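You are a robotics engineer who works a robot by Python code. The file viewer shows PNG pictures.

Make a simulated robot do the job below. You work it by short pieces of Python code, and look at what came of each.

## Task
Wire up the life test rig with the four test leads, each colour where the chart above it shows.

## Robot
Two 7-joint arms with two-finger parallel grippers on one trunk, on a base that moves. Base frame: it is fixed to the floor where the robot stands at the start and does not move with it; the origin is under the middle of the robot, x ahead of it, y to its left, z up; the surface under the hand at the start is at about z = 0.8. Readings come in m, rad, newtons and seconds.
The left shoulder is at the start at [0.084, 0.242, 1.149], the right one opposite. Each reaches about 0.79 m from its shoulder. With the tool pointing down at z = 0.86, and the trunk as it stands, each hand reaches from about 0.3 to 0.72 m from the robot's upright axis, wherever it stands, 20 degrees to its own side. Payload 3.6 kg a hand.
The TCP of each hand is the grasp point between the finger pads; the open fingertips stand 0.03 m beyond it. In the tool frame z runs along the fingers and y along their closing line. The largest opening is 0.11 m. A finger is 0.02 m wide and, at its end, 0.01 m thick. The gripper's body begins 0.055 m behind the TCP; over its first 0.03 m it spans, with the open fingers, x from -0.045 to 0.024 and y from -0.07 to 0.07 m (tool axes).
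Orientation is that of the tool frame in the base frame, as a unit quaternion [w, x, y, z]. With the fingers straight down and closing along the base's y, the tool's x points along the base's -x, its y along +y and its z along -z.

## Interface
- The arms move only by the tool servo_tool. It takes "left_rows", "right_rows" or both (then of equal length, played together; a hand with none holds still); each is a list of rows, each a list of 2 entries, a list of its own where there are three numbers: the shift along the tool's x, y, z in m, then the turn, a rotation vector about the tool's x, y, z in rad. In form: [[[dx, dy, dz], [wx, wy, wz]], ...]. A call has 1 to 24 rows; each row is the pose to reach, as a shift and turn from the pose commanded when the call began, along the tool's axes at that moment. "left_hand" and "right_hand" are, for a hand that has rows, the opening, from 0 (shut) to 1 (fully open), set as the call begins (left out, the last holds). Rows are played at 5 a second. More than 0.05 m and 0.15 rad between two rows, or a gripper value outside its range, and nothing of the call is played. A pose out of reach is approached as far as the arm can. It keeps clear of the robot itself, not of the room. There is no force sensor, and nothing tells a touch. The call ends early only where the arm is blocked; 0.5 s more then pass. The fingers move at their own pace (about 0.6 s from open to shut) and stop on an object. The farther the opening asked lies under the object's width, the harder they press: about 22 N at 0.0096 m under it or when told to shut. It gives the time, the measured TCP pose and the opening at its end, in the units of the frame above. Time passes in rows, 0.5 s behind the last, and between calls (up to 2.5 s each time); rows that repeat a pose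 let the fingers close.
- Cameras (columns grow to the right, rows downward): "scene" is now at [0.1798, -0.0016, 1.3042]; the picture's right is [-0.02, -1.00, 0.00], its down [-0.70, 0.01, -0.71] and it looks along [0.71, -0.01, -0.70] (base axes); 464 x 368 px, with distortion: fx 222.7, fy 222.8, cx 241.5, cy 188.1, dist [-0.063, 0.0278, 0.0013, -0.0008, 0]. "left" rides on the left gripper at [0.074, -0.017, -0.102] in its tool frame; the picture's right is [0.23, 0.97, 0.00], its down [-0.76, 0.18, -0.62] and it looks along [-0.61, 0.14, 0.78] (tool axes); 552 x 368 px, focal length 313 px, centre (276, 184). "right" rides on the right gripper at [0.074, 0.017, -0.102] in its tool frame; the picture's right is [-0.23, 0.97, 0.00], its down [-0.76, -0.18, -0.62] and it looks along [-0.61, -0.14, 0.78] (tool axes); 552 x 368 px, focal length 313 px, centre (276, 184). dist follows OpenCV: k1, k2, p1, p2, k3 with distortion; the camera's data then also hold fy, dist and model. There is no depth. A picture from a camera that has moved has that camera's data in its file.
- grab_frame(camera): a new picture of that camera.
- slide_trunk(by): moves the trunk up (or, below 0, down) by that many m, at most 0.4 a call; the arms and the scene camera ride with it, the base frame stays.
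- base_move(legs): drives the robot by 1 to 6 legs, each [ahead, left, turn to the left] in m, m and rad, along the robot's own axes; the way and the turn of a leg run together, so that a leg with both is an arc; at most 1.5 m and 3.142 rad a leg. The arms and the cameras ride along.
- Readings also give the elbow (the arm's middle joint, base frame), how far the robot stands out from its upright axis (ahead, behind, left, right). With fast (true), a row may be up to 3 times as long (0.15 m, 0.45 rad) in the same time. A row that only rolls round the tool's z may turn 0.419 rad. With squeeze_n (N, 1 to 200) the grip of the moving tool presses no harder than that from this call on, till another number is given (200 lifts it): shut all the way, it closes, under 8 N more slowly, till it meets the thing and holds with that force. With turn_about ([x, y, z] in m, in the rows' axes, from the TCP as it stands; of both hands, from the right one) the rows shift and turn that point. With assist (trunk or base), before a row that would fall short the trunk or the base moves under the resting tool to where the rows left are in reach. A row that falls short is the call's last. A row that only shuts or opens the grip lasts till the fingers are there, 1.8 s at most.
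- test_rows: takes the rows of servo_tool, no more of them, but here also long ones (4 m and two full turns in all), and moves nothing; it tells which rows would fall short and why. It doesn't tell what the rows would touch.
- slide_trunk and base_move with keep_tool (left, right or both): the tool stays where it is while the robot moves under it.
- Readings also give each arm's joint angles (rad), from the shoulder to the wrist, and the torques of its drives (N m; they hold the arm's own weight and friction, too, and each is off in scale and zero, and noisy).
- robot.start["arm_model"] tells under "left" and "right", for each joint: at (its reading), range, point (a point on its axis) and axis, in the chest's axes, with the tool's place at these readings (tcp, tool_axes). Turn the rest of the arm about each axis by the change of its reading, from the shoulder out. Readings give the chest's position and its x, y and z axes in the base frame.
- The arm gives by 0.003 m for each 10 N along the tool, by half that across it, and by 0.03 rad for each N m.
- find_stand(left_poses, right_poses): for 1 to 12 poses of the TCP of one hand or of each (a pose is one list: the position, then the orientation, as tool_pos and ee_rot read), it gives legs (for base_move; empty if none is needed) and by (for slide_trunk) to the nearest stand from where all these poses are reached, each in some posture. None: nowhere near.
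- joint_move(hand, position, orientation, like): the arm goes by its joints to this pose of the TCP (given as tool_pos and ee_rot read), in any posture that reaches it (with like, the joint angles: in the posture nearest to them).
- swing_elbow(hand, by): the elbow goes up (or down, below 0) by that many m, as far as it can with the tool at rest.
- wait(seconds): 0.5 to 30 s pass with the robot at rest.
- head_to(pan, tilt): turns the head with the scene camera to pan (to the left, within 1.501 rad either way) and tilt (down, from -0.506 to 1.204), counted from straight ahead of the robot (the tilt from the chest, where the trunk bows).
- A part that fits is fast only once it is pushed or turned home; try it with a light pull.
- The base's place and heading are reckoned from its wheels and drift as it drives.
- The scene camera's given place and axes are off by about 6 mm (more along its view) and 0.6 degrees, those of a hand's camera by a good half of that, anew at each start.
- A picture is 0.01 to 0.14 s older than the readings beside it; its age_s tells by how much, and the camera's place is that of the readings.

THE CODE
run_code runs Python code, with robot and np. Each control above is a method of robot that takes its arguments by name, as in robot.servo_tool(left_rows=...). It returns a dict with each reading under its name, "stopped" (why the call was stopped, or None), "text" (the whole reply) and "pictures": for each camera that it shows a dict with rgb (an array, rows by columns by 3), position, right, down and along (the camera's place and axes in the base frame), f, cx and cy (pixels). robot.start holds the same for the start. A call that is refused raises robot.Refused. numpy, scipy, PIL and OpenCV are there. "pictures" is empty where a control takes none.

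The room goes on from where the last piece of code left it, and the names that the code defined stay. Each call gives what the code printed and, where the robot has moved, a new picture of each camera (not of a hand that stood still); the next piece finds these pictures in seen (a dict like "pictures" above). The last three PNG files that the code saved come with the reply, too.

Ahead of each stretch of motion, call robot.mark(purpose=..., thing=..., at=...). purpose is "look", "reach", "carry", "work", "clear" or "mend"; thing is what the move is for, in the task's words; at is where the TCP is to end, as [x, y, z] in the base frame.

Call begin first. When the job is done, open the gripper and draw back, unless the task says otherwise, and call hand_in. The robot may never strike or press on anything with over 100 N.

Request:
begin()

```text
The code runs in /workdir/runs/start0.
t: 0.0
left_tool_pos: [0.4772, 0.2118, 1.1777]
left_ee_rot: [0.001, -0.001, 1.0, 0.0]
left_width: 0.1102
left_joint angles: [2.382, 0.712, -1.744, 1.653, 2.854, -2.22, 1.738]
left_joint torques: [11.48, -1.44, 5.53, -4.24, 0.13, 0.0, 0.09]
left_elbow: [0.292, 0.421, 1.2951]
right_tool_pos: [0.3996, -0.0987, 1.2084]
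right_ee_rot: [-0.001, 0.002, 1.0, 0.001]
right_width: 0.11
right_joint angles: [2.405, 0.499, -1.552, 1.768, -1.714, 2.206, -2.58]
right_joint torques: [18.5, -0.17, 4.49, -2.99, 0.12, 0.07, -0.07]
right_elbow: [0.3153, -0.3661, 1.3243]
trunk travel left (down, up): [-0.266, 0.497]
robot x, y, heading: [-0.0009, 0.0003, -0.004]
stands out: [0.532, 0.27, 0.494, 0.425]
chest position: [0.0654, 0.0, 1.1518]
chest axes: [[0.9836, 0.0, -0.1803], [0.0, 1.0, 0.0], [0.1803, 0.0, 0.9836]]
head pan, tilt: [-0.019, 0.782]
at 0 s; pictures: scene, right, left
```

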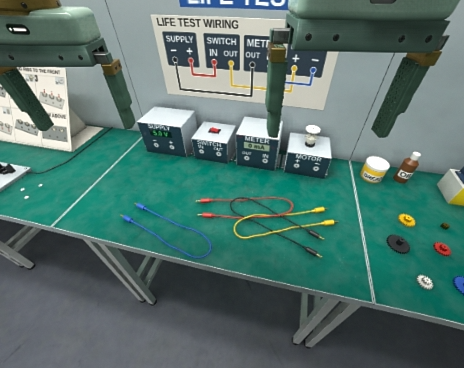

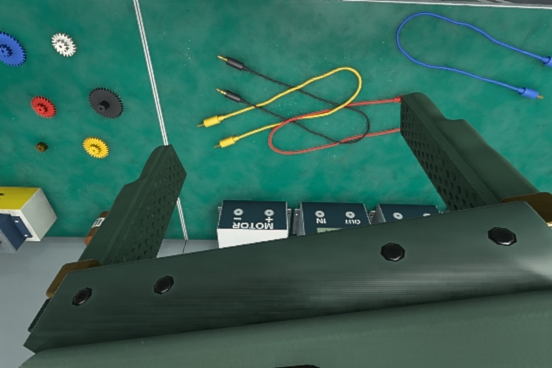

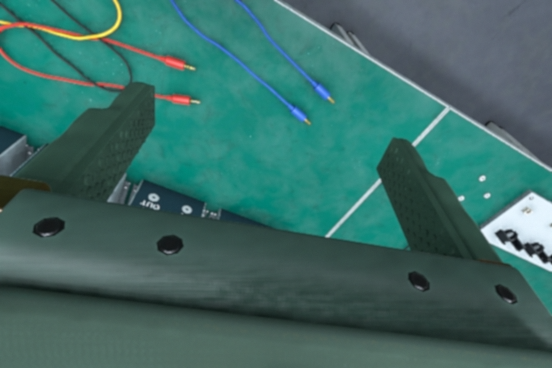

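```python
from PIL import Image
import cv2
S=robot.start
print(S.keys())
for k,v in S['pictures'].items():
    print(k,{a:b for a,b in v.items() if a!='rgb'})
print(S['arm_model'])
def up(rgb,box,s,name):
    im=Image.fromarray(rgb).crop(box); im=im.resize((int(im.width*s),int(im.height*s)),Image.BICUBIC); im.save(name)
sc=S['pictures']['scene']['rgb']
up(sc,(130,0,350,190),5,'a.png')
up(sc,(110,170,350,280),5,'b.png')
up(S['pictures']['right']['rgb'],(170,0,470,260),4,'c.png')
```

```text
dict_keys(['stopped', 'text', 't', 'left_tool_pos', 'left_ee_rot', 'left_width', 'left_joint angles', 'left_joint torques', 'left_elbow', 'right_tool_pos', 'right_ee_rot', 'right_width', 'right_joint angles', 'right_joint torques', 'right_elbow', 'trunk travel left (down, up)', 'robot x, y, heading', 'stands out', 'chest position', 'chest axes', 'head pan, tilt', 'pictures', 'arm_model'])
scene {'position': array([ 0.1798, -0.0016,  1.3042]), 'right': array([-1.920e-02, -9.998e-01,  1.000e-04]), 'down': array([-0.7049,  0.0135, -0.7092]), 'along': array([ 0.709 , -0.0137, -0.705 ]), 'f': 222.7, 'cx': 241.5, 'cy': 188.1, 'fy': 222.8, 'dist': array([-0.063 ,  0.0278,  0.0013, -0.0008,  0.    ]), 'model': 'radial', 'age_s': 0.109}
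right {'position': array([ 0.3269, -0.0811,  1.3093]), 'right': array([2.307e-01, 9.730e-01, 6.000e-04]), 'down': array([ 0.762 , -0.181 ,  0.6217]), 'along': array([ 0.6051, -0.143 , -0.7832]), 'f': 312.7, 'cx': 276.0, 'cy': 184.0, 'age_s': 0.11}
left {'position': array([0.4033, 0.196 , 1.2806]), 'right': array([-2.272e-01,  9.738e-01,  3.000e-04]), 'down': array([0.7623, 0.1776, 0.6224]), 'along': array([ 0.606 ,  0.1417, -0.7827]), 'f': 312.7, 'cx': 276.0, 'cy': 184.0, 'age_s': 0.112}
{'left': {'at': [2.38237, 0.71227, -1.74446, 1.65213, 2.85379, -2.21954, 1.73922], 'range': [[-1.15192, 2.96706], [-0.40143, 2.56563], [-2.56563, 2.56563], [0.03491, 2.51327], [-2.86234, 2.86234], [-2.86234, 2.86234], [-3.00197, 3.00197]], 'point': [[0.0193, 0.1736, 0.0002], [0.0193, 0.2417, 0.0002], [0.068, 0.3028, 0.0516], [0.1983, 0.4238, 0.1817], [0.2631, 0.3677, 0.2264], [0.3657, 0.2118, 0.2857], [0.3757, 0.2118, 0.2316]], 'axis': [[0.0, -1.0, 0.0], [-0.7257, 0.0, 0.688], [-0.5207, -0.6535, -0.5493], [0.6371, 0.1308, -0.7596], [-0.5241, 0.7961, -0.3025], [-0.9301, 0.1443, 0.3378], [-0.1805, 0.0001, 0.9836]], 'slides': [False, False, False, False, False, False, False], 'tcp': [0.4, 0.2117, 0.0988], 'tool_axes': [[-0.9836, -0.001, -0.1805], [-0.0009, 1.0, -0.0003], [0.1805, -0.0001, -0.9836]]}, 'right': {'at': [2.40454, 0.49969, -1.55142, 1.76802, -1.71356, 2.20679, -2.58012], 'range': [[-1.15192, 2.96706], [-0.40143, 2.56563], [-2.56563, 2.56563], [0.03491, 2.51327], [-2.86234, 2.86234], [-2.86234, 2.86234], [-3.00197, 3.00197]], 'point': [[0.0193, -0.1737, 0.0002], [0.0193, -0.2418, 0.0002], [0.0745, -0.2866, 0.061], [0.2122, -0.3657, 0.2138], [0.248, -0.2864, 0.256], [0.2844, -0.0995, 0.3017], [0.2942, -0.0994, 0.2476]], 'axis': [[0.0, -1.0, 0.0], [0.7408, 0.0, -0.6717], [0.5896, -0.4791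, 0.6502], [-0.7469, -0.017, 0.6647], [0.1859, 0.9545, 0.2334], [-0.3622, 0.7348, -0.5735], [0.1792, 0.0011, -0.9838]], 'slides': [False, False, False, False, False, False, False], 'tcp': [0.3184, -0.0992, 0.1148], 'tool_axes': [[-0.9838, 0.0026, -0.1792], [0.0024, 1.0, 0.0016], [0.1792, 0.0011, -0.9838]]}}
at 0 s; pictures: a.png, b.png, c.png
```

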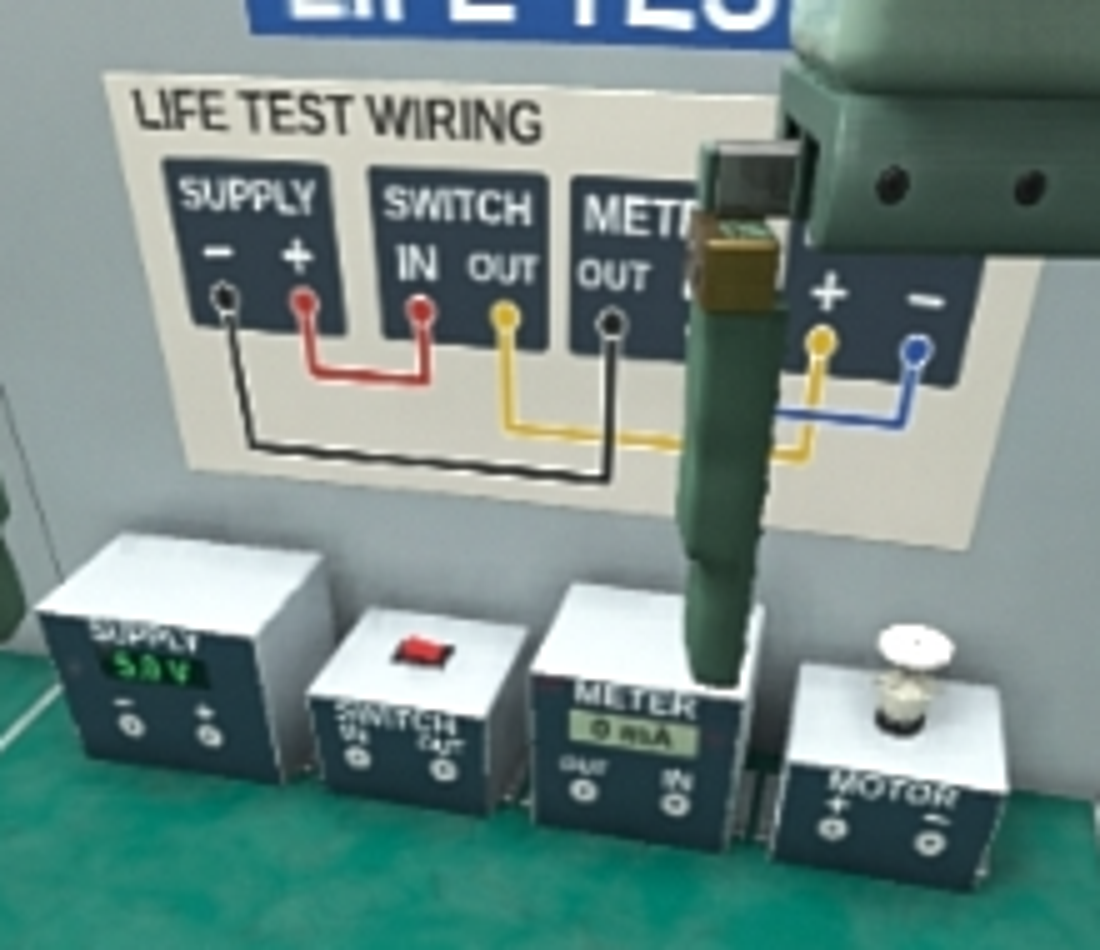

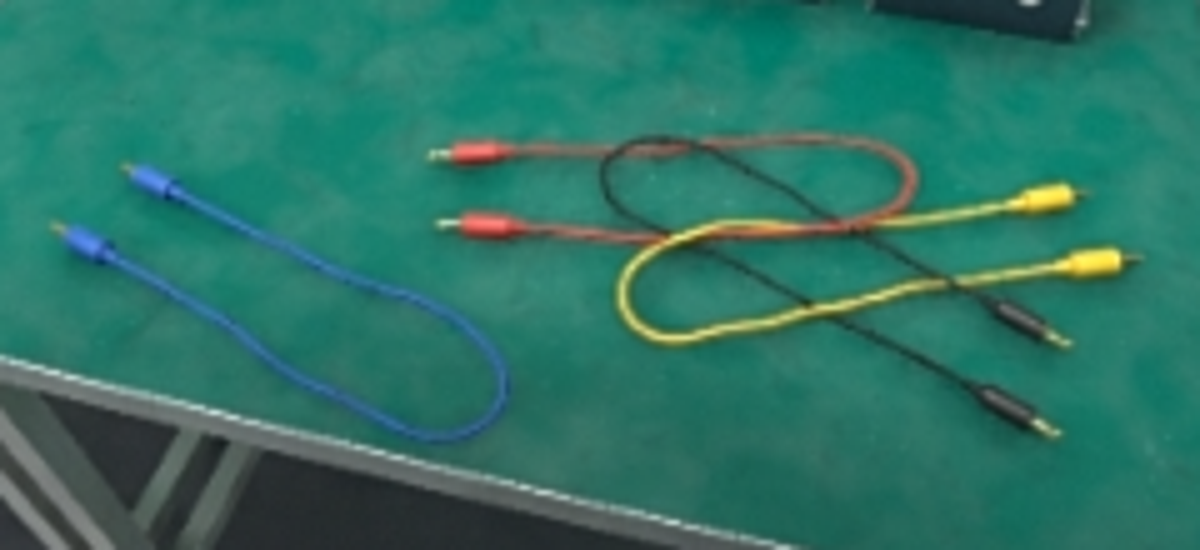

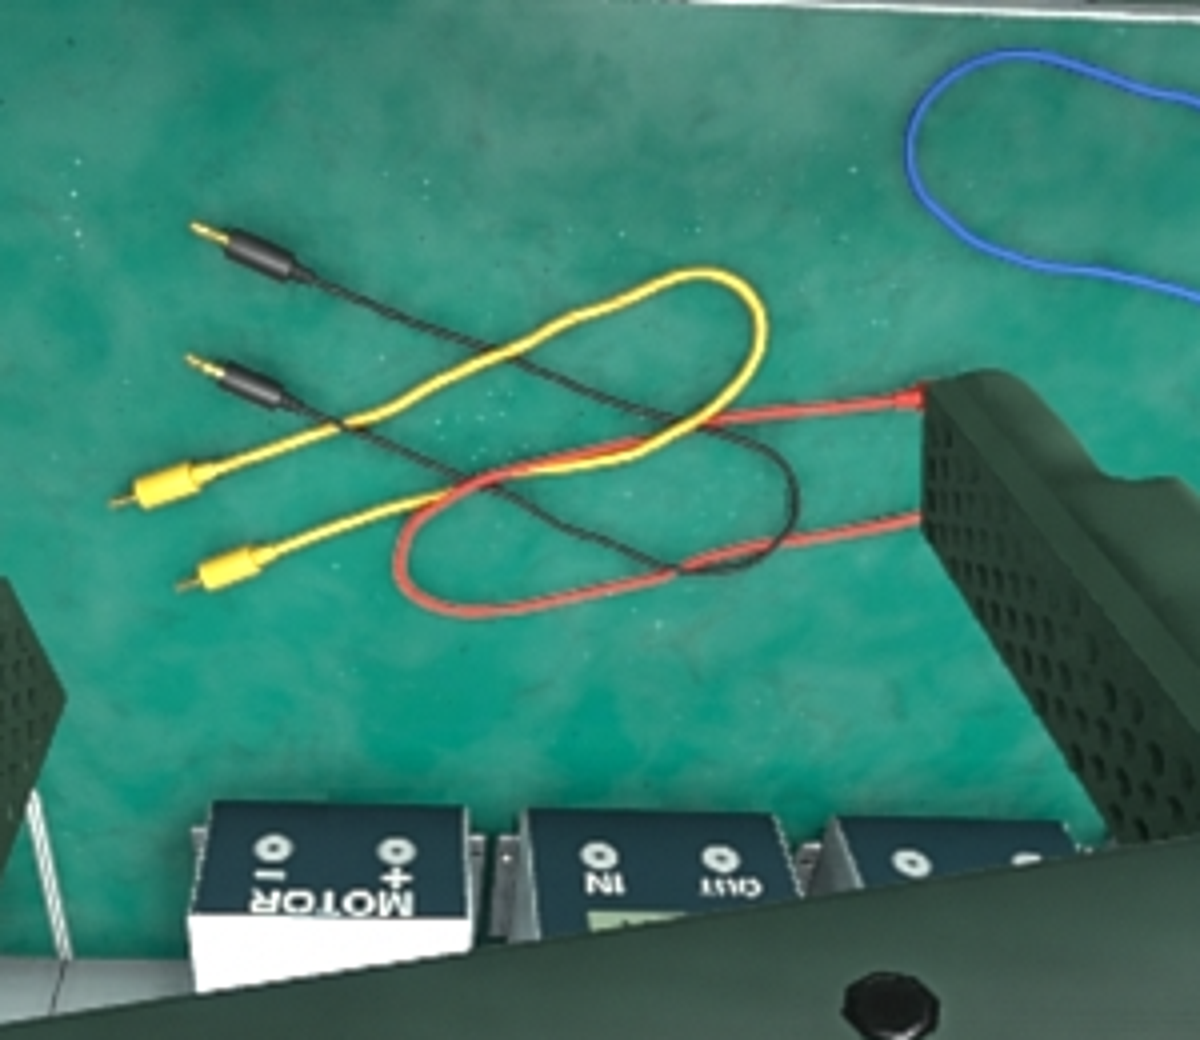

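```python
from scipy.spatial.transform import Rotation as Rot
from scipy.optimize import least_squares
np.set_printoptions(precision=4,suppress=True,linewidth=160)
def camR(c): 
    M=np.array([c['right'],c['down'],c['along']]).T
    U,_,Vt=np.linalg.svd(M); return U@Vt
def K(c): return np.array([[c['f'],0,c['cx']],[0,c.get('fy',c['f']),c['cy']],[0,0,1]])
def ray(c,uv):
    p=np.array(uv,float).reshape(1,1,2)
    d=c.get('dist',None)
    n=cv2.undistortPoints(p,K(c),None if d is None else np.array(d))[0,0]
    v=camR(c)@np.array([n[0],n[1],1]); return np.array(c['position']),v/np.linalg.norm(v)
def proj(c,P):
    P=np.atleast_2d(np.array(P,float)); X=(P-c['position'])@camR(c)
    d=c.get('dist',None)
    uv,_=cv2.projectPoints(X.reshape(-1,1,3),np.zeros(3),np.zeros(3),K(c),None if d is None else np.array(d))
    return uv.reshape(-1,2).squeeze()
def onz(c,uv,z):
    o,v=ray(c,uv); return o+v*(z-o[2])/v[2]
def tri(obs):
    A=np.zeros((3,3));b=np.zeros(3)
    rs=[ray(c,uv) for c,uv in obs]
    for o,v in rs:
        M=np.eye(3)-np.outer(v,v);A+=M;b+=M@o
    P=np.linalg.solve(A,b)
    return P,[round(float(np.linalg.norm(np.cross(P-o,v))),4) for o,v in rs]
P0=S['pictures']; cs,cr,cl=P0['scene'],P0['right'],P0['left']
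A=lambda x,y:(130+x/5-.5,y/5-.5)
B=lambda x,y:(110+x/5-.5,170+y/5-.5)
C=lambda x,y:(170+x/4-.5,y/4-.5)
for n,a,c in [('mot-',(930,843),(272,849)),('mot+',(832,828),(397,851)),('metIN',(676,803),(598,856)),('metOUT',(584,790),(720,859)),('swOUT',(443,769),(910,862))]:
    print(n,*tri([(cs,A(*a)),(cr,C(*c))]))
print('mot BR',*tri([(cs,A(976,888)),(cr,C(213,800))]))
print('mot TR',*tri([(cs,A(1005,793)),(cr,C(189,915))]))
for n,b,c in [('blk1 tip',(1060,436),(192,226)),('blk2 tip',(1071,346),(187,358)),('y1 tip',(1141,260),(110,504)),('y2 tip',(1089,193),(178,589)),('y1',(1097,263),(165,485)),('y2',(1047,198),(228,568)),('b1',(1005,405),(260,255)),('b2',(1020,320),(252,384))]:
    print(n,*tri([(cs,B(*b)),(cr,C(*c))]))
up(cl['rgb'],(100,0,400,240),4,'a.png')
up(cr['rgb'],(380,0,552,130),6,'b.png')
```

```text
mot- [ 0.7654 -0.2699  0.8143] [0.0009, 0.0009]
mot+ [ 0.7823 -0.2043  0.8145] [0.0007, 0.0007]
metIN [ 0.8128 -0.098   0.8136] [0.0013, 0.0013]
metOUT [ 0.8353 -0.0328  0.809 ] [0.0013, 0.0013]
swOUT [0.867  0.0716 0.8054] [0.0023, 0.0023]
mot BR [ 0.736  -0.2967  0.7991] [0.0003, 0.0003]
mot TR [ 0.7545 -0.3054  0.8655] [0.0011, 0.0011]
blk1 tip [ 0.453  -0.2105  0.7815] [0.0021, 0.0021]
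blk2 tip [ 0.5042 -0.2304  0.7842] [0.0015, 0.0015]
y1 tip [ 0.5657 -0.2922  0.7769] [0.0011, 0.0011]
y2 tip [ 0.6184 -0.2772  0.7756] [0.0005, 0.0005]
y1 [ 0.5587 -0.2609  0.7846] [0.0014, 0.0014]
y2 [ 0.6091 -0.2466  0.7826] [0.0001, 0.0001]
b1 [ 0.4703 -0.1863  0.7831] [0.0014, 0.0014]
b2 [ 0.5222 -0.2069  0.7833] [0.0014, 0.0014]
at 0 s; pictures: a.png, b.png
```

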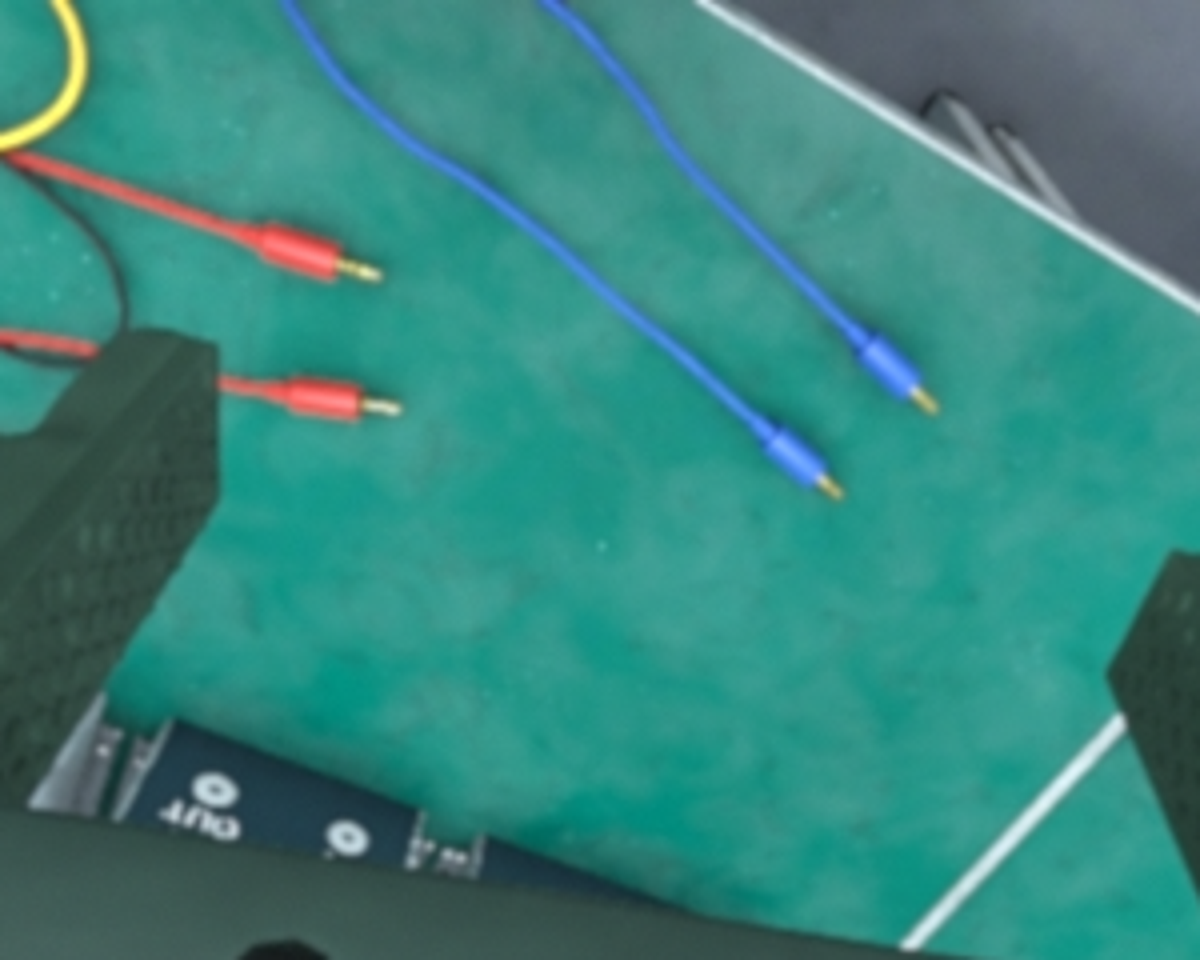

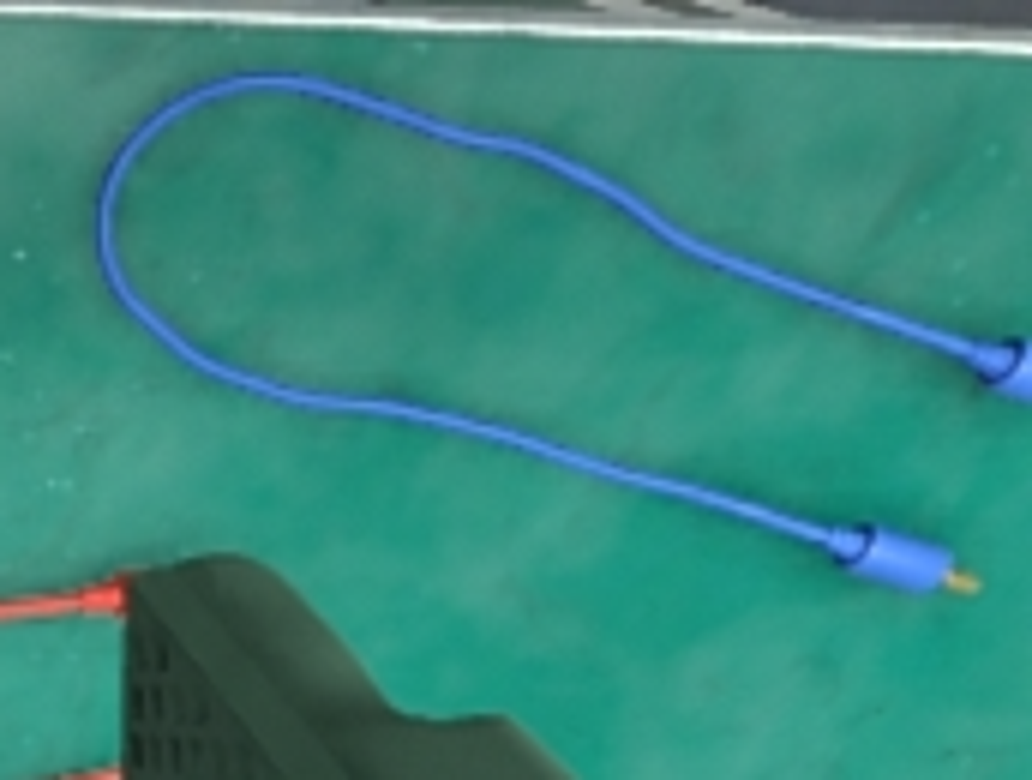

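```python
D=lambda x,y:(100+x/4-.5,y/4-.5)
E=lambda x,y:(380+x/6-.5,y/6-.5)
obs0={
'mot-':[('scene',A(930,843)),('right',C(272,849))],
'mot+':[('scene',A(832,828)),('right',C(397,851))],
'metIN':[('scene',A(676,803)),('right',C(598,856))],
'metOUT':[('scene',A(584,790)),('right',C(720,859))],
'swOUT':[('scene',A(443,769)),('right',C(910,862)),('left',D(214,790))],
'swIN':[('scene',A(357,757)),('left',D(347,837))],
'r1':[('scene',B(487,226)),('left',D(298,252))],
'r2':[('scene',B(478,153)),('left',D(324,399))],
'r1t':[('scene',B(437,225)),('left',D(382,276))],
'r2t':[('scene',B(428,156)),('left',D(402,409))],
'u1':[('scene',B(88,244)),('left',D(890,368))],
'u2':[('scene',B(153,182)),('left',D(796,456)),('right',E(905,560))],
'u1t':[('scene',B(52,226)),('left',D(938,412))],
'u2t':[('scene',B(122,167)),('left',D(843,497)),('right',E(980,586))],
'k1t':[('scene',B(1060,436)),('right',C(192,226))],
'k2t':[('scene',B(1071,346)),('right',C(187,358))],
'y1t':[('scene',B(1141,260)),('right',C(110,504))],
'y2t':[('scene',B(1089,193)),('right',C(178,589))],
'y1':[('scene',B(1097,263)),('right',C(165,485))],
'y2':[('scene',B(1047,198)),('right',C(228,568))],
'k1':[('scene',B(1005,405)),('right',C(260,255))],
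'k2':[('scene',B(1020,320)),('right',C(252,384))],
}
for n,o in obs0.items(): print(n,*tri([(P0[c],uv) for c,uv in o]))
def adj(c,p):
    R=camR(c); c2=dict(c); c2['position']=np.array(c['position'])+R@p[:3]
    R2=R@Rot.from_rotvec(p[3:]).as_matrix(); c2['right'],c2['down'],c2['along']=R2.T; return c2
names=list(obs0)
X0=np.array([tri([(P0[c],uv) for c,uv in obs0[n]])[0] for n in names])
def res(x):
    cams={k:adj(P0[k],x[6*i:6*i+6]) for i,k in enumerate(['scene','left','right'])}
    X=x[20:].reshape(-1,3); r=[]
    for n,p in zip(names,X):
        for c,uv in obs0[n]: r+=list((proj(cams[c],p)-uv)/0.4)
        if n[0] in 'rukY' or n[0]=='y':
            r.append((p[2]-x[18])/(0.002 if n.endswith('t') else 0.0005))
        else: r.append((p[2]-x[19])/0.001)
    r+=list(x[0:3]/0.004)+list(x[3:6]/0.007)+list(x[6:9]/0.002)+list(x[9:12]/0.004)+list(x[12:15]/0.002)+list(x[15:18]/0.004)
    return np.array(r)
sol=least_squares(res,np.r_[np.zeros(18),0.785,0.815,X0.ravel()],x_scale=0.01)
print(sol.cost,sol.x[:18].reshape(3,6),sol.x[18:20])
cov=np.linalg.inv(sol.jac.T@sol.jac);print(np.sqrt(np.diag(cov))[:20])
PT={n:p for n,p in zip(names,sol.x[20:].reshape(-1,3))}
for n in PT: print(n,PT[n])
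CAL={k:sol.x[6*i:6*i+6].copy() for i,k in enumerate(['scene','left','right'])}
```

```text
mot- [ 0.7654 -0.2699  0.8143] [0.0009, 0.0009]
mot+ [ 0.7823 -0.2043  0.8145] [0.0007, 0.0007]
metIN [ 0.8128 -0.098   0.8136] [0.0013, 0.0013]
metOUT [ 0.8353 -0.0328  0.809 ] [0.0013, 0.0013]
swOUT [0.8253 0.0625 0.8402] [0.0064, 0.004, 0.0026]
swIN [0.8263 0.126  0.8519] [0.0037, 0.0037]
r1 [0.5769 0.0861 0.8092] [0.0038, 0.0038]
r2 [0.6333 0.0972 0.8081] [0.0033, 0.0033]
r1t [0.5806 0.1157 0.8054] [0.0033, 0.0033]
r2t [0.631  0.1273 0.808 ] [0.0029, 0.0029]
u1 [0.5719 0.3138 0.8027] [0.0042, 0.0042]
u2 [0.6213 0.2889 0.8014] [0.0071, 0.0037, 0.0058]
u1t [0.5843 0.3384 0.8042] [0.0045, 0.0045]
u2t [0.6369 0.3144 0.7974] [0.0069, 0.0037, 0.0057]
k1t [ 0.453  -0.2105  0.7815] [0.0021, 0.0021]
k2t [ 0.5042 -0.2304  0.7842] [0.0015, 0.0015]
y1t [ 0.5657 -0.2922  0.7769] [0.0011, 0.0011]
y2t [ 0.6184 -0.2772  0.7756] [0.0005, 0.0005]
y1 [ 0.5587 -0.2609  0.7846] [0.0014, 0.0014]
y2 [ 0.6091 -0.2466  0.7826] [0.0001, 0.0001]
k1 [ 0.4703 -0.1863  0.7831] [0.0014, 0.0014]
k2 [ 0.5222 -0.2069  0.7833] [0.0014, 0.0014]
14.571717871071522 [[-0.0013 -0.0034  0.0064  0.0014  0.0076  0.0036]
 [-0.0002  0.0005  0.0019 -0.0004  0.0013  0.0005]
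 [-0.0012 -0.0014 -0.0033  0.0005  0.0019 -0.0045]] [0.8062 0.8407]
[0.0027 0.0029 0.002  0.0041 0.0038 0.0028 0.0019 0.0018 0.0017 0.0035 0.0037 0.0032 0.0019 0.0017 0.0016 0.0031 0.0032 0.0029 0.0064 0.0064]
mot- [ 0.7399 -0.2599  0.8406]
mot+ [ 0.7559 -0.1976  0.8407]
metIN [ 0.7832 -0.0968  0.8408]
metOUT [ 0.7995 -0.0354  0.8407]
swOUT [0.8256 0.0614 0.8405]
swIN [0.8422 0.1233 0.841 ]
r1 [0.5822 0.0841 0.8062]
r2 [0.6382 0.0954 0.8061]
r1t [0.5844 0.1143 0.8055]
r2t [0.6357 0.1258 0.806 ]
u1 [0.5749 0.3105 0.8061]
u2 [0.6194 0.2854 0.8063]
u1t [0.588  0.3352 0.806 ]
u2t [0.6332 0.3092 0.8053]
k1t [ 0.4452 -0.2039  0.806 ]
k2t [ 0.4948 -0.2237  0.8064]
y1t [ 0.5508 -0.2805  0.8053]
y2t [ 0.5999 -0.266   0.8053]
y1 [ 0.5475 -0.2532  0.8062]
y2 [ 0.5945 -0.2391  0.8062]
k1 [ 0.462  -0.1812  0.8062]
k2 [ 0.5117 -0.2009  0.8062]
at 0 s; pictures: none, as the robot has not moved
```

```python
csa,cra,cla=adj(cs,CAL['scene']),adj(cr,CAL['right']),adj(cl,CAL['left'])
PT['sup-']=onz(csa,A(131,724),0.8407);PT['sup+']=onz(csa,A(209,736),0.8407)
print(PT['sup-'],PT['sup+'])
ang=np.radians(-15); n_in=np.array([np.cos(ang),np.sin(ang),0]); lat=np.array([-np.sin(ang),np.cos(ang),0])
for k in ['sup-','sup+','swIN','swOUT','metOUT','metIN','mot+','mot-']: print(k,PT[k]@n_in,PT[k]@lat)
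def onplane(c,uv,n,d):
    o,v=ray(c,uv); return o+v*(d-o@n)/(v@n)
for nm,p in [('sup TL',(38,607)),('sup TR',(252,636)),('sup BR',(285,780)),('sw TL',(307,694)),('sw TR',(485,718)),('met TL',(530,672)),('met BR',(727,850)),('mot TR',(1005,793)),('mot BR',(976,888))]:
    q=onplane(csa,A(*p),n_in,0.782);print(nm,q,q@lat)
for uv in [B(0,358),B(400,452),B(790,548)]:
    q=onz(csa,uv,0.799);print('edge',q,q@n_in,q@lat)
q=onz(csa,(136,131),0.799);print('wall',q@n_in)
for k in ['r1','r2','u1','u2','y1','y2','k1','k2']:
    d=PT[k+'t']-PT[k];print(k,PT[k]@n_in,PT[k]@lat,np.degrees(np.arctan2(d[1],d[0])),np.linalg.norm(d))
def Rtool(yaw,th):
    f=np.array([np.cos(yaw),np.sin(yaw),0]);u=np.array([0,0,1.])
    z=f*np.sin(th)-u*np.cos(th); x=-f*np.cos(th)-u*np.sin(th); return np.array([x,np.cross(z,x),z]).T
def quat(R): q=Rot.from_matrix(R).as_quat(); return [q[3],q[0],q[1],q[2]]
def q2R(q): return Rot.from_quat([q[1],q[2],q[3],q[0]]).as_matrix()
TH=np.radians(22)
def pose_plug(c,yaw,th=TH):
    R=Rtool(yaw,th); return list(np.array(c)-R[:,2]*0.024)+quat(R)
def yawof(k): d=PT[k+'t']-PT[k]; return np.arctan2(d[1],d[0])
sock=lambda k:pose_plug(PT[k]-n_in*0.016,ang)
pick=lambda k:pose_plug(PT[k],yawof(k))
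for hand in ['left','right']:
  for nm,ps in [('red',[pick('r1'),pick('r2'),sock('sup+'),sock('swIN')]),('blue',[pick('u1'),pick('u2'),sock('metIN'),sock('mot-')]),('yel',[pick('y1'),pick('y2'),sock('swOUT'),sock('mot+')]),('blk',[pick('k1'),pick('k2'),sock('sup-'),sock('metOUT')])]:
    r=robot.find_stand(**{hand+'_poses':[[float(a) for a in p] for p in ps]});print(hand,nm,r['text'])
up(cr['rgb'],(235,65,385,165),8,'a.png')
up(sc,(220,185,330,250),10,'b.png')
up(sc,(0,180,464,368),2.5,'c.png')
```

```text
[0.8909 0.2978 0.8407] [0.873  0.236  0.8407]
sup- 0.783498900886088 0.5182770822645004
sup+ 0.7821987626169076 0.45391183775517774
swIN 0.7815685146222981 0.33706689472922075
swOUT 0.7816122978685808 0.2729544854447952
metOUT 0.7814560952959645 0.17278240817266902
metIN 0.7815871899266423 0.10919198591870691
mot+ 0.7813086047662152 0.004809149867520568
mot- 0.781990880095086 -0.05953457149796352
sup TL [0.9012 0.342  0.9315] 0.5635502116105633
sup TR [0.8594 0.1858 0.9287] 0.401888906477062
sup BR [0.8587 0.1832 0.8104] 0.3992378780974303
sw TL [0.8508 0.154  0.8884] 0.36893057213619895
sw TR [0.8179 0.0311 0.8882] 0.24175197585463165
met TL [0.8098 0.0006 0.9276] 0.21017424940708168
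met BR [ 0.7739 -0.1333  0.8076] 0.0715364549893309
mot TR [ 0.731  -0.2934  0.8873] -0.09422173132450919
mot BR [ 0.7303 -0.2958  0.8084] -0.09665977557283971
edge [0.5053 0.336  0.799 ] 0.40114374078738224 0.4553829781735407
edge [0.4491 0.1176 0.799 ] 0.4033962013302606 0.22979904960781045
edge [ 0.3971 -0.0673  0.799 ] 0.4009802717507652 0.037809321828701156
wall 0.9135183110478934
r1 0.5406257684666186 0.23187568126970315 85.91200509130655 0.03032971643081371
r2 0.5917491078807706 0.2573575967999257 94.72824999969333 0.03042599938122774
u1 0.4749267418076336 0.4486945387081736 62.11023756861286 0.02799351381697484
u2 0.524385737093004 0.43599918312534514 59.802032405684905 0.02756997714742511
y1 0.5944363867101167 -0.10290188930713842 -83.12282544748852 0.02750511053234655
y2 0.6360904031333309 -0.07712823204200546 -78.55286998882706 0.027407236341391975
k1 0.49313157913426797 -0.055469621186449034 -126.4664459868102 0.028198455474504898
k2 0.5463180537642683 -0.061639860359765576 -126.64510956063606 0.028331293725814954
left red legs: [[0.225, 0.0, 0.0]]
by: 0.0
left blue legs: [[0.15, -0.15, 0.0], [0.0, 0.0, -0.262]]
by: 0.0
left yel legs: [[0.075, -0.075, 0.0], [0.0, 0.0, -0.262]]
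by: -0.2
left blk legs: [[0.15, 0.075, 0.0], [0.0, 0.0, -0.262]]
by: -0.1
right red legs: [[0.3, 0.3, 0.0]]
by: 0.0
right blue legs: [[0.15, 0.15, 0.0]]
by: 0.0
right yel legs: [[0.225, 0.15, 0.0]]
by: 0.0
right blk legs: [[0.3, 0.375, 0.0]]
by: 0.0
at 0 s; pictures: scene, a.png, b.png, c.png
```

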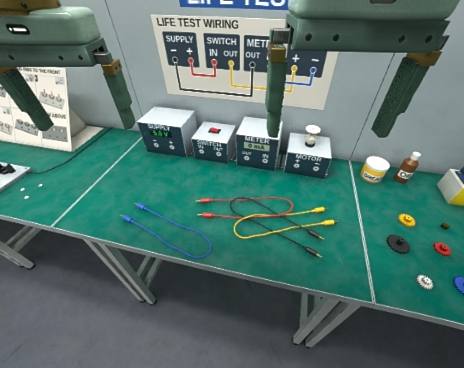

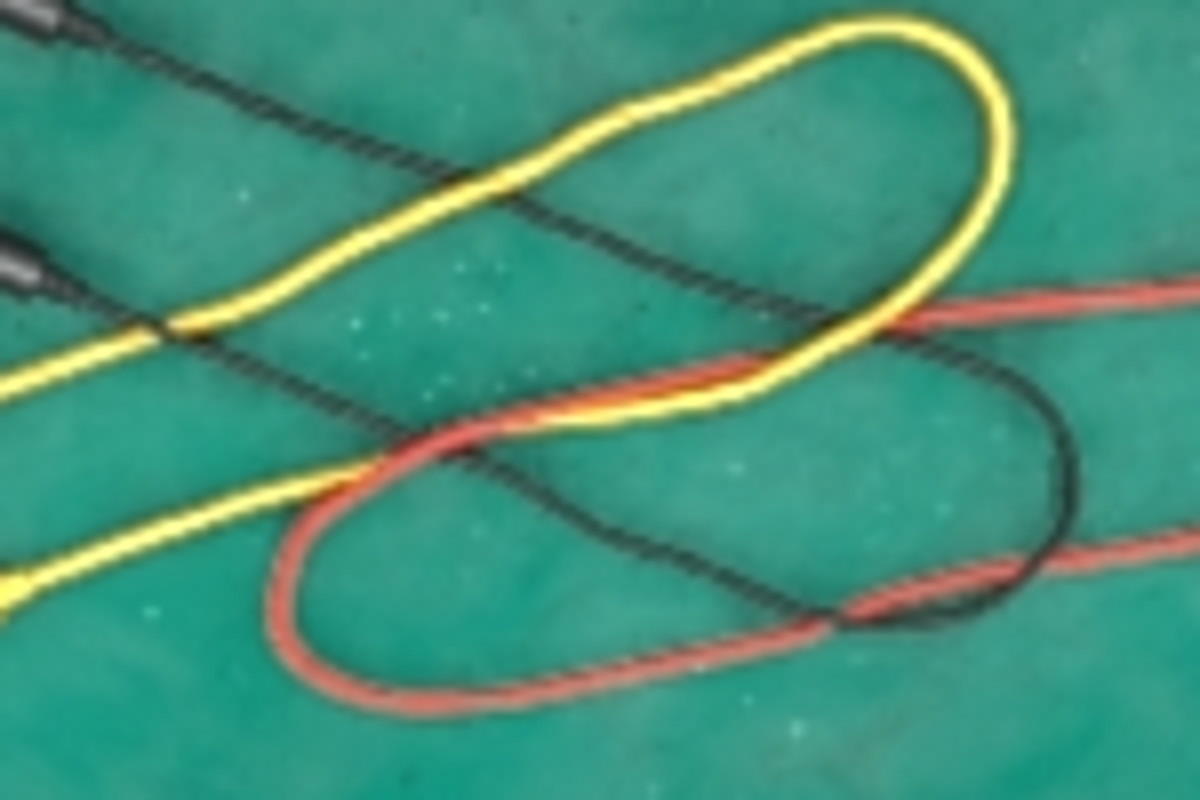

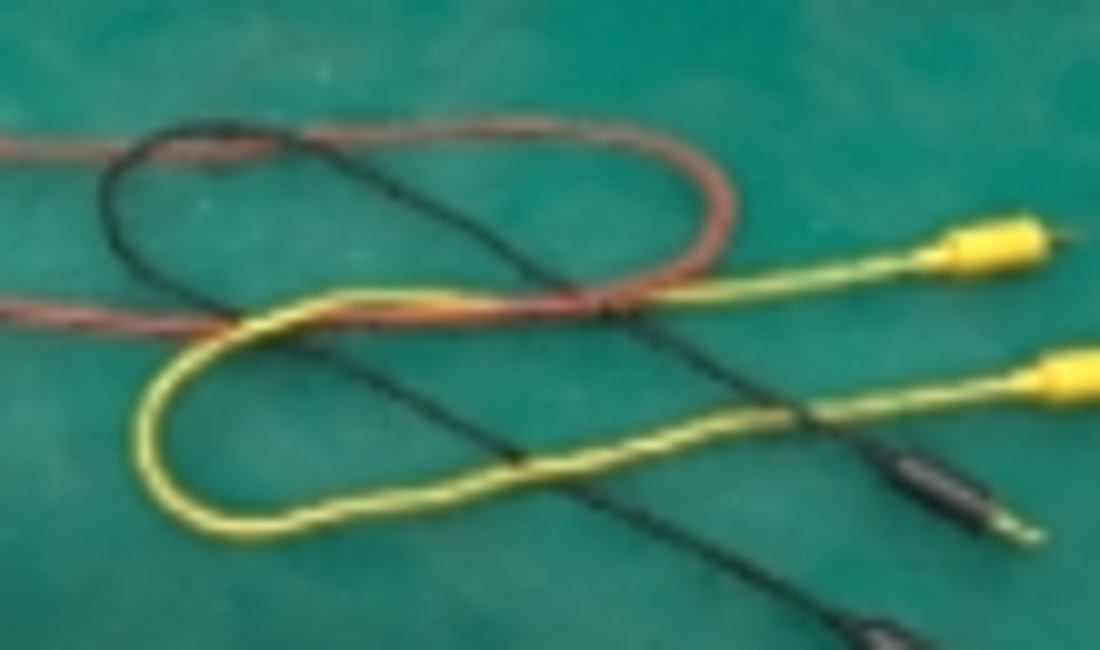

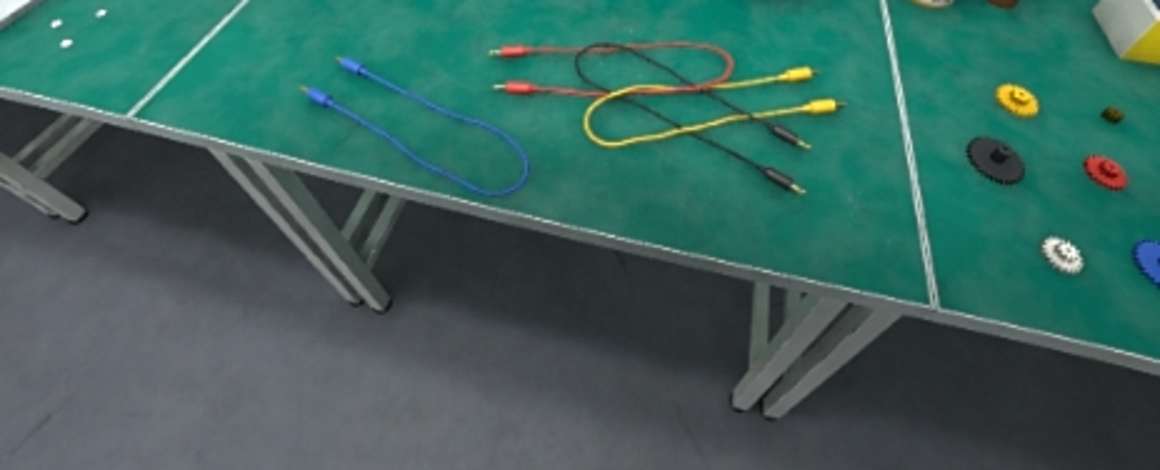

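```python
AM=S['arm_model']
def fk(hand,q,all=False):
    m=AM[hand]; R=np.eye(3); t=np.zeros(3); pts=[];axs=[]
    for i in range(7):
        a=np.array(m['axis'][i]);a=a/np.linalg.norm(a);p=np.array(m['point'][i])
        pts.append(R@p+t);axs.append(R@a)
        Ri=cv2.Rodrigues(a*(q[i]-m['at'][i]))[0]
        t=R@(p-Ri@p)+t;R=R@Ri
    P=R@np.array(m['tcp'])+t; Rt=R@np.array(m['tool_axes']).T
    return (P,Rt,np.array(pts),np.array(axs)) if all else (P,Rt)
CH=np.array(S['chest position']);CR=np.array(S['chest axes']).T
for h in ['left','right']:
    P,R=fk(h,S[h+'_joint angles']);print(CH+CR@P,S[h+'_tool_pos'],CR@R)
def ik(hand,P,R,q0,ch=CH,cr_=CR,it=60):
    Pc=cr_.T@(P-ch);Rc=cr_.T@R;q=np.array(q0,float);rg=np.array(AM[hand]['range'])
    for k in range(it):
        p,r,pts,axs=fk(hand,q,True)
        e=np.r_[Pc-p,0.3*Rot.from_matrix(Rc@r.T).as_rotvec()]
        if np.linalg.norm(e)<3e-4:break
        J=np.r_[np.cross(axs,p-pts).T,0.3*axs.T]
        w=np.ones(7)
        for _ in range(2):
            Jw=J*w; dq=w*(Jw.T@np.linalg.solve(Jw@Jw.T+1e-4*np.eye(6),e))
            w=np.where(((q+dq<rg[:,0]+.04)&(dq<0))|((q+dq>rg[:,1]-.04)&(dq>0)),0.02,w)
        dq*=min(1,0.3/np.abs(dq).max())
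        q=np.clip(q+dq,rg[:,0]+.03,rg[:,1]-.03)
    return q,np.linalg.norm(e),ch+cr_@pts[3]
def follow(hand,q,poses,**k):
    out=[]
    P,R=fk(hand,q);P=k.get('ch',CH)+k.get('cr_',CR)@P;R=k.get('cr_',CR)@R
    for P2,R2 in poses:
        rv=Rot.from_matrix(R2@R.T).as_rotvec();N=int(max(np.linalg.norm(P2-P)/0.04,np.linalg.norm(rv)/0.15))+1;em=0
        for s in np.linspace(0,1,N+1)[1:]:
            q,e,el=ik(hand,P+(P2-P)*s,Rot.from_rotvec(rv*s).as_matrix()@R,q,**k);em=max(em,e)
        out.append((q,em,e,el));P,R=P2,R2
    return out
def trial(n0,l0,th,plan):
    T=lambda p:np.array([p@n_in-n0,p@lat-l0,p[2]])
    for hand,pairs in plan.items():
        q=S[hand+'_joint angles'];ps=[];nm=[]
        for a,b in pairs:
            R=Rtool(yawof(a)-ang,th);ps.append((T(PT[a])-R[:,2]*.024,R));nm.append(a)
            R=Rtool(0,th);ps.append((T(PT[b]-n_in*.016)-R[:,2]*.024,R));nm.append(b)
        for n,(q,em,e,el) in zip(nm,follow(hand,q,ps)): print(hand,n,np.round(q,2),round(em,4),round(e,4),np.round(el,2))
trial(0.10,0.2,np.radians(20),{'left':[('r2','sup+'),('r1','swIN'),('k1','sup-'),('k2','metOUT'),('y1','swOUT')],'right':[('y2','mot+'),('y1','swOUT'),('u2','mot-'),('u1','metIN'),('k2','metOUT'),('r1','swIN')]})
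```

```text
[0.4765 0.2115 1.1767] [0.4772, 0.2118, 1.1777] [[-1.      0.0017 -0.0001]
 [ 0.0017  1.      0.0005]
 [ 0.0001  0.0004 -1.    ]]
[ 0.3994 -0.099   1.2073] [0.3996, -0.0987, 1.2084] [[-1.      0.0022  0.0001]
 [ 0.0022  1.      0.0006]
 [-0.0001  0.0006 -1.    ]]
left r2 [ 1.98 -0.17 -2.54  1.16  2.75 -1.29  2.97] 0.0794 0.0794 [0.39 0.17 1.19]
left sup+ [ 1.91  0.52 -2.25  1.26  1.89 -0.91  1.01] 0.0489 0.0001 [0.37 0.38 1.17]
left r1 [ 2.14 -0.29 -2.54  1.43  2.75 -1.12  2.97] 0.0797 0.0797 [0.37 0.14 1.24]
left swIN [ 1.9   0.25 -2.25  1.19  1.91 -0.96  1.23] 0.0494 0.0001 [0.39 0.3  1.18]
left k1 [ 1.26 -0.37 -1.43  0.98  1.64 -1.53 -0.16] 0.0293 0.0293 [0.35 0.1  1.06]
left sup- [ 1.36  0.7  -1.23  1.21  1.52 -1.46  0.91] 0.0 0.0 [0.32 0.42 1.06]
left k2 [ 1.28 -0.37 -1.32  0.83  1.61 -1.51 -0.32] 0.057 0.057 [0.35 0.1  1.06]
left metOUT [ 1.61 -0.15 -1.74  0.69  1.69 -1.36  1.32] 0.0362 0.0001 [0.38 0.17 1.1 ]
left y1 [ 1.45 -0.37 -1.71  0.75  1.62 -1.2   0.53] 0.1264 0.1264 [0.34 0.1  1.03]
left swOUT [ 1.65  0.19 -1.77  1.07  1.66 -1.32  1.37] 0.0843 0.0 [0.39 0.27 1.11]
right y2 [ 1.67  0.7  -1.91  1.69 -2.49  1.66 -1.43] 0.0 0.0 [ 0.34 -0.42  1.12]
right mot+ [ 1.7   0.49 -1.84  1.25 -2.13  1.21 -2.6 ] 0.0 0.0 [ 0.37 -0.36  1.12]
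right y1 [ 1.68  0.83 -1.94  1.85 -2.53  1.69 -1.33] 0.0 0.0 [ 0.31 -0.45  1.12]
right swOUT [ 1.54 -0.37 -1.57  0.36 -2.35  1.37 -2.72] 0.0055 0.0055 [ 0.36 -0.1   1.09]
right u2 [ 1.75 -0.37 -2.07  1.24 -1.8   0.87 -2.97] 0.0158 0.0158 [ 0.37 -0.1   1.13]
right mot- [ 1.91  0.52 -2.26  1.26 -1.72  0.91 -2.62] 0.0003 0.0 [ 0.37 -0.38  1.18]
right u1 [ 1.63 -0.37 -1.94  1.3  -2.04  1.04 -2.97] 0.0087 0.0087 [ 0.36 -0.1   1.1 ]
right metIN [ 1.73  0.22 -1.93  1.11 -2.06  1.21 -2.47] 0.0 0.0 [ 0.39 -0.28  1.13]
right k2 [ 1.7   0.7  -1.96  1.81 -2.31  1.84 -0.62] 0.0 0.0 [ 0.34 -0.42  1.12]
right metOUT [ 1.71  0.03 -1.92  0.94 -2.05  1.25 -2.47] 0.0001 0.0001 [ 0.4  -0.22  1.12]
right r1 [ 2.13 -0.06 -2.54  1.86 -1.75  0.2  -2.97] 0.0976 0.0467 [ 0.38 -0.21  1.24]
right swIN [ 1.54 -0.37 -1.58  0.49 -2.41  1.36 -2.57] 0.083 0.0425 [ 0.36 -0.1   1.09]
at 0 s; pictures: none, as the robot has not moved
```

```python
CMD={h:(np.array(S[h+'_tool_pos']),q2R(S[h+'_ee_rot'])) for h in ['left','right']}
def rows_of(hand,poses,base=None):
    P0_,R0_=base or CMD[hand]
    return [[[float(a) for a in R0_.T@(P-P0_)],[float(a) for a in Rot.from_matrix(R0_.T@R).as_rotvec()]] for P,R in poses]
def Rz(a): return Rot.from_rotvec([0,0,a]).as_matrix()
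def standT(n0,l0,hd):
    o=n_in*n0+lat*l0; Rb=Rz(ang+hd)
    return lambda P,R:(Rb.T@(P-o),Rb.T@R)
def pairposes(a,b,th,roll=0):
    R=Rtool(yawof(a),th);p1=PT[a]-R[:,2]*.024
    R2=Rot.from_rotvec(n_in*roll).as_matrix()@Rtool(ang,th);p2=PT[b]-n_in*.016-R2[:,2]*.024
    return [(p1+[0,0,.08],R),(p1,R),(p1+[0,0,.05],R),(p2-n_in*.05,R2),(p2,R2)]
def tr(hand,a,b,st,th=np.radians(22),roll=0):
    T=standT(*st);ps=[T(*p) for p in pairposes(a,b,th,roll)]
    r=robot.test_rows(**{hand+'_rows':rows_of(hand,ps)});return r
r=tr('left','r2','sup+',(0.11,0.2,0));print(r.keys());print(r['text'])
for h,a,b in [('left','r1','swIN'),('left','k1','sup-'),('right','y1','swOUT'),('right','y2','mot+'),('right','k2','metOUT'),('right','u1','metIN'),('right','u2','mot-'),('left','u1','metIN'),('right','r1','swIN')]:
    print(h,a,b,tr(h,a,b,(0.11,0.2,0))['text'])
```

```text
dict_keys(['stopped', 'text', 'left hand would fall short', 'pictures'])
left hand would fall short: row 1, 2, 3, 4 (row 1: joint 3, 7 at its end (1 is at the shoulder); short by 0.04 m and 0.262 rad; another posture of the arm reaches the last pose; with assist the robot looks for a place from which the rows are in reach)
left r1 swIN left hand would fall short: row 1, 2, 3, 4 (row 1: joint 3, 5, 7 at its end (1 is at the shoulder); short by 0.026 m and 0.14 rad; another posture of the arm reaches the last pose; with assist the robot looks for a place from which the rows are in reach)
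left k1 sup- left hand would fall short: row 1, 2, 3, 4 (row 1: the arm would meet the other arm; short by 0.257 m and 0.942 rad; another posture of the arm reaches the last pose; with assist the robot looks for a place from which the rows are in reach)
right y1 swOUT every row is in reach
right y2 mot+ every row is in reach
right k2 metOUT every row is in reach
right u1 metIN every row is in reach
right u2 mot- every row is in reach
left u1 metIN left hand would fall short: row 1, 2, 3, 4 (row 1: joint 3, 7 at its end (1 is at the shoulder); short by 0.044 m and 0.209 rad; another posture of the arm reaches the last pose; with assist the robot looks for a place from which the rows are in reach)
right r1 swIN right hand would fall short: row 1, 2, 3, 4, 5 (row 1: joint 7 at its end (1 is at the shoulder); short by 0.147 m and 0.82 rad; the last pose is in reach with the trunk moved by -0.1 m; with assist the robot looks for a place from which the rows are in reach)
at 0 s; pictures: scene
```

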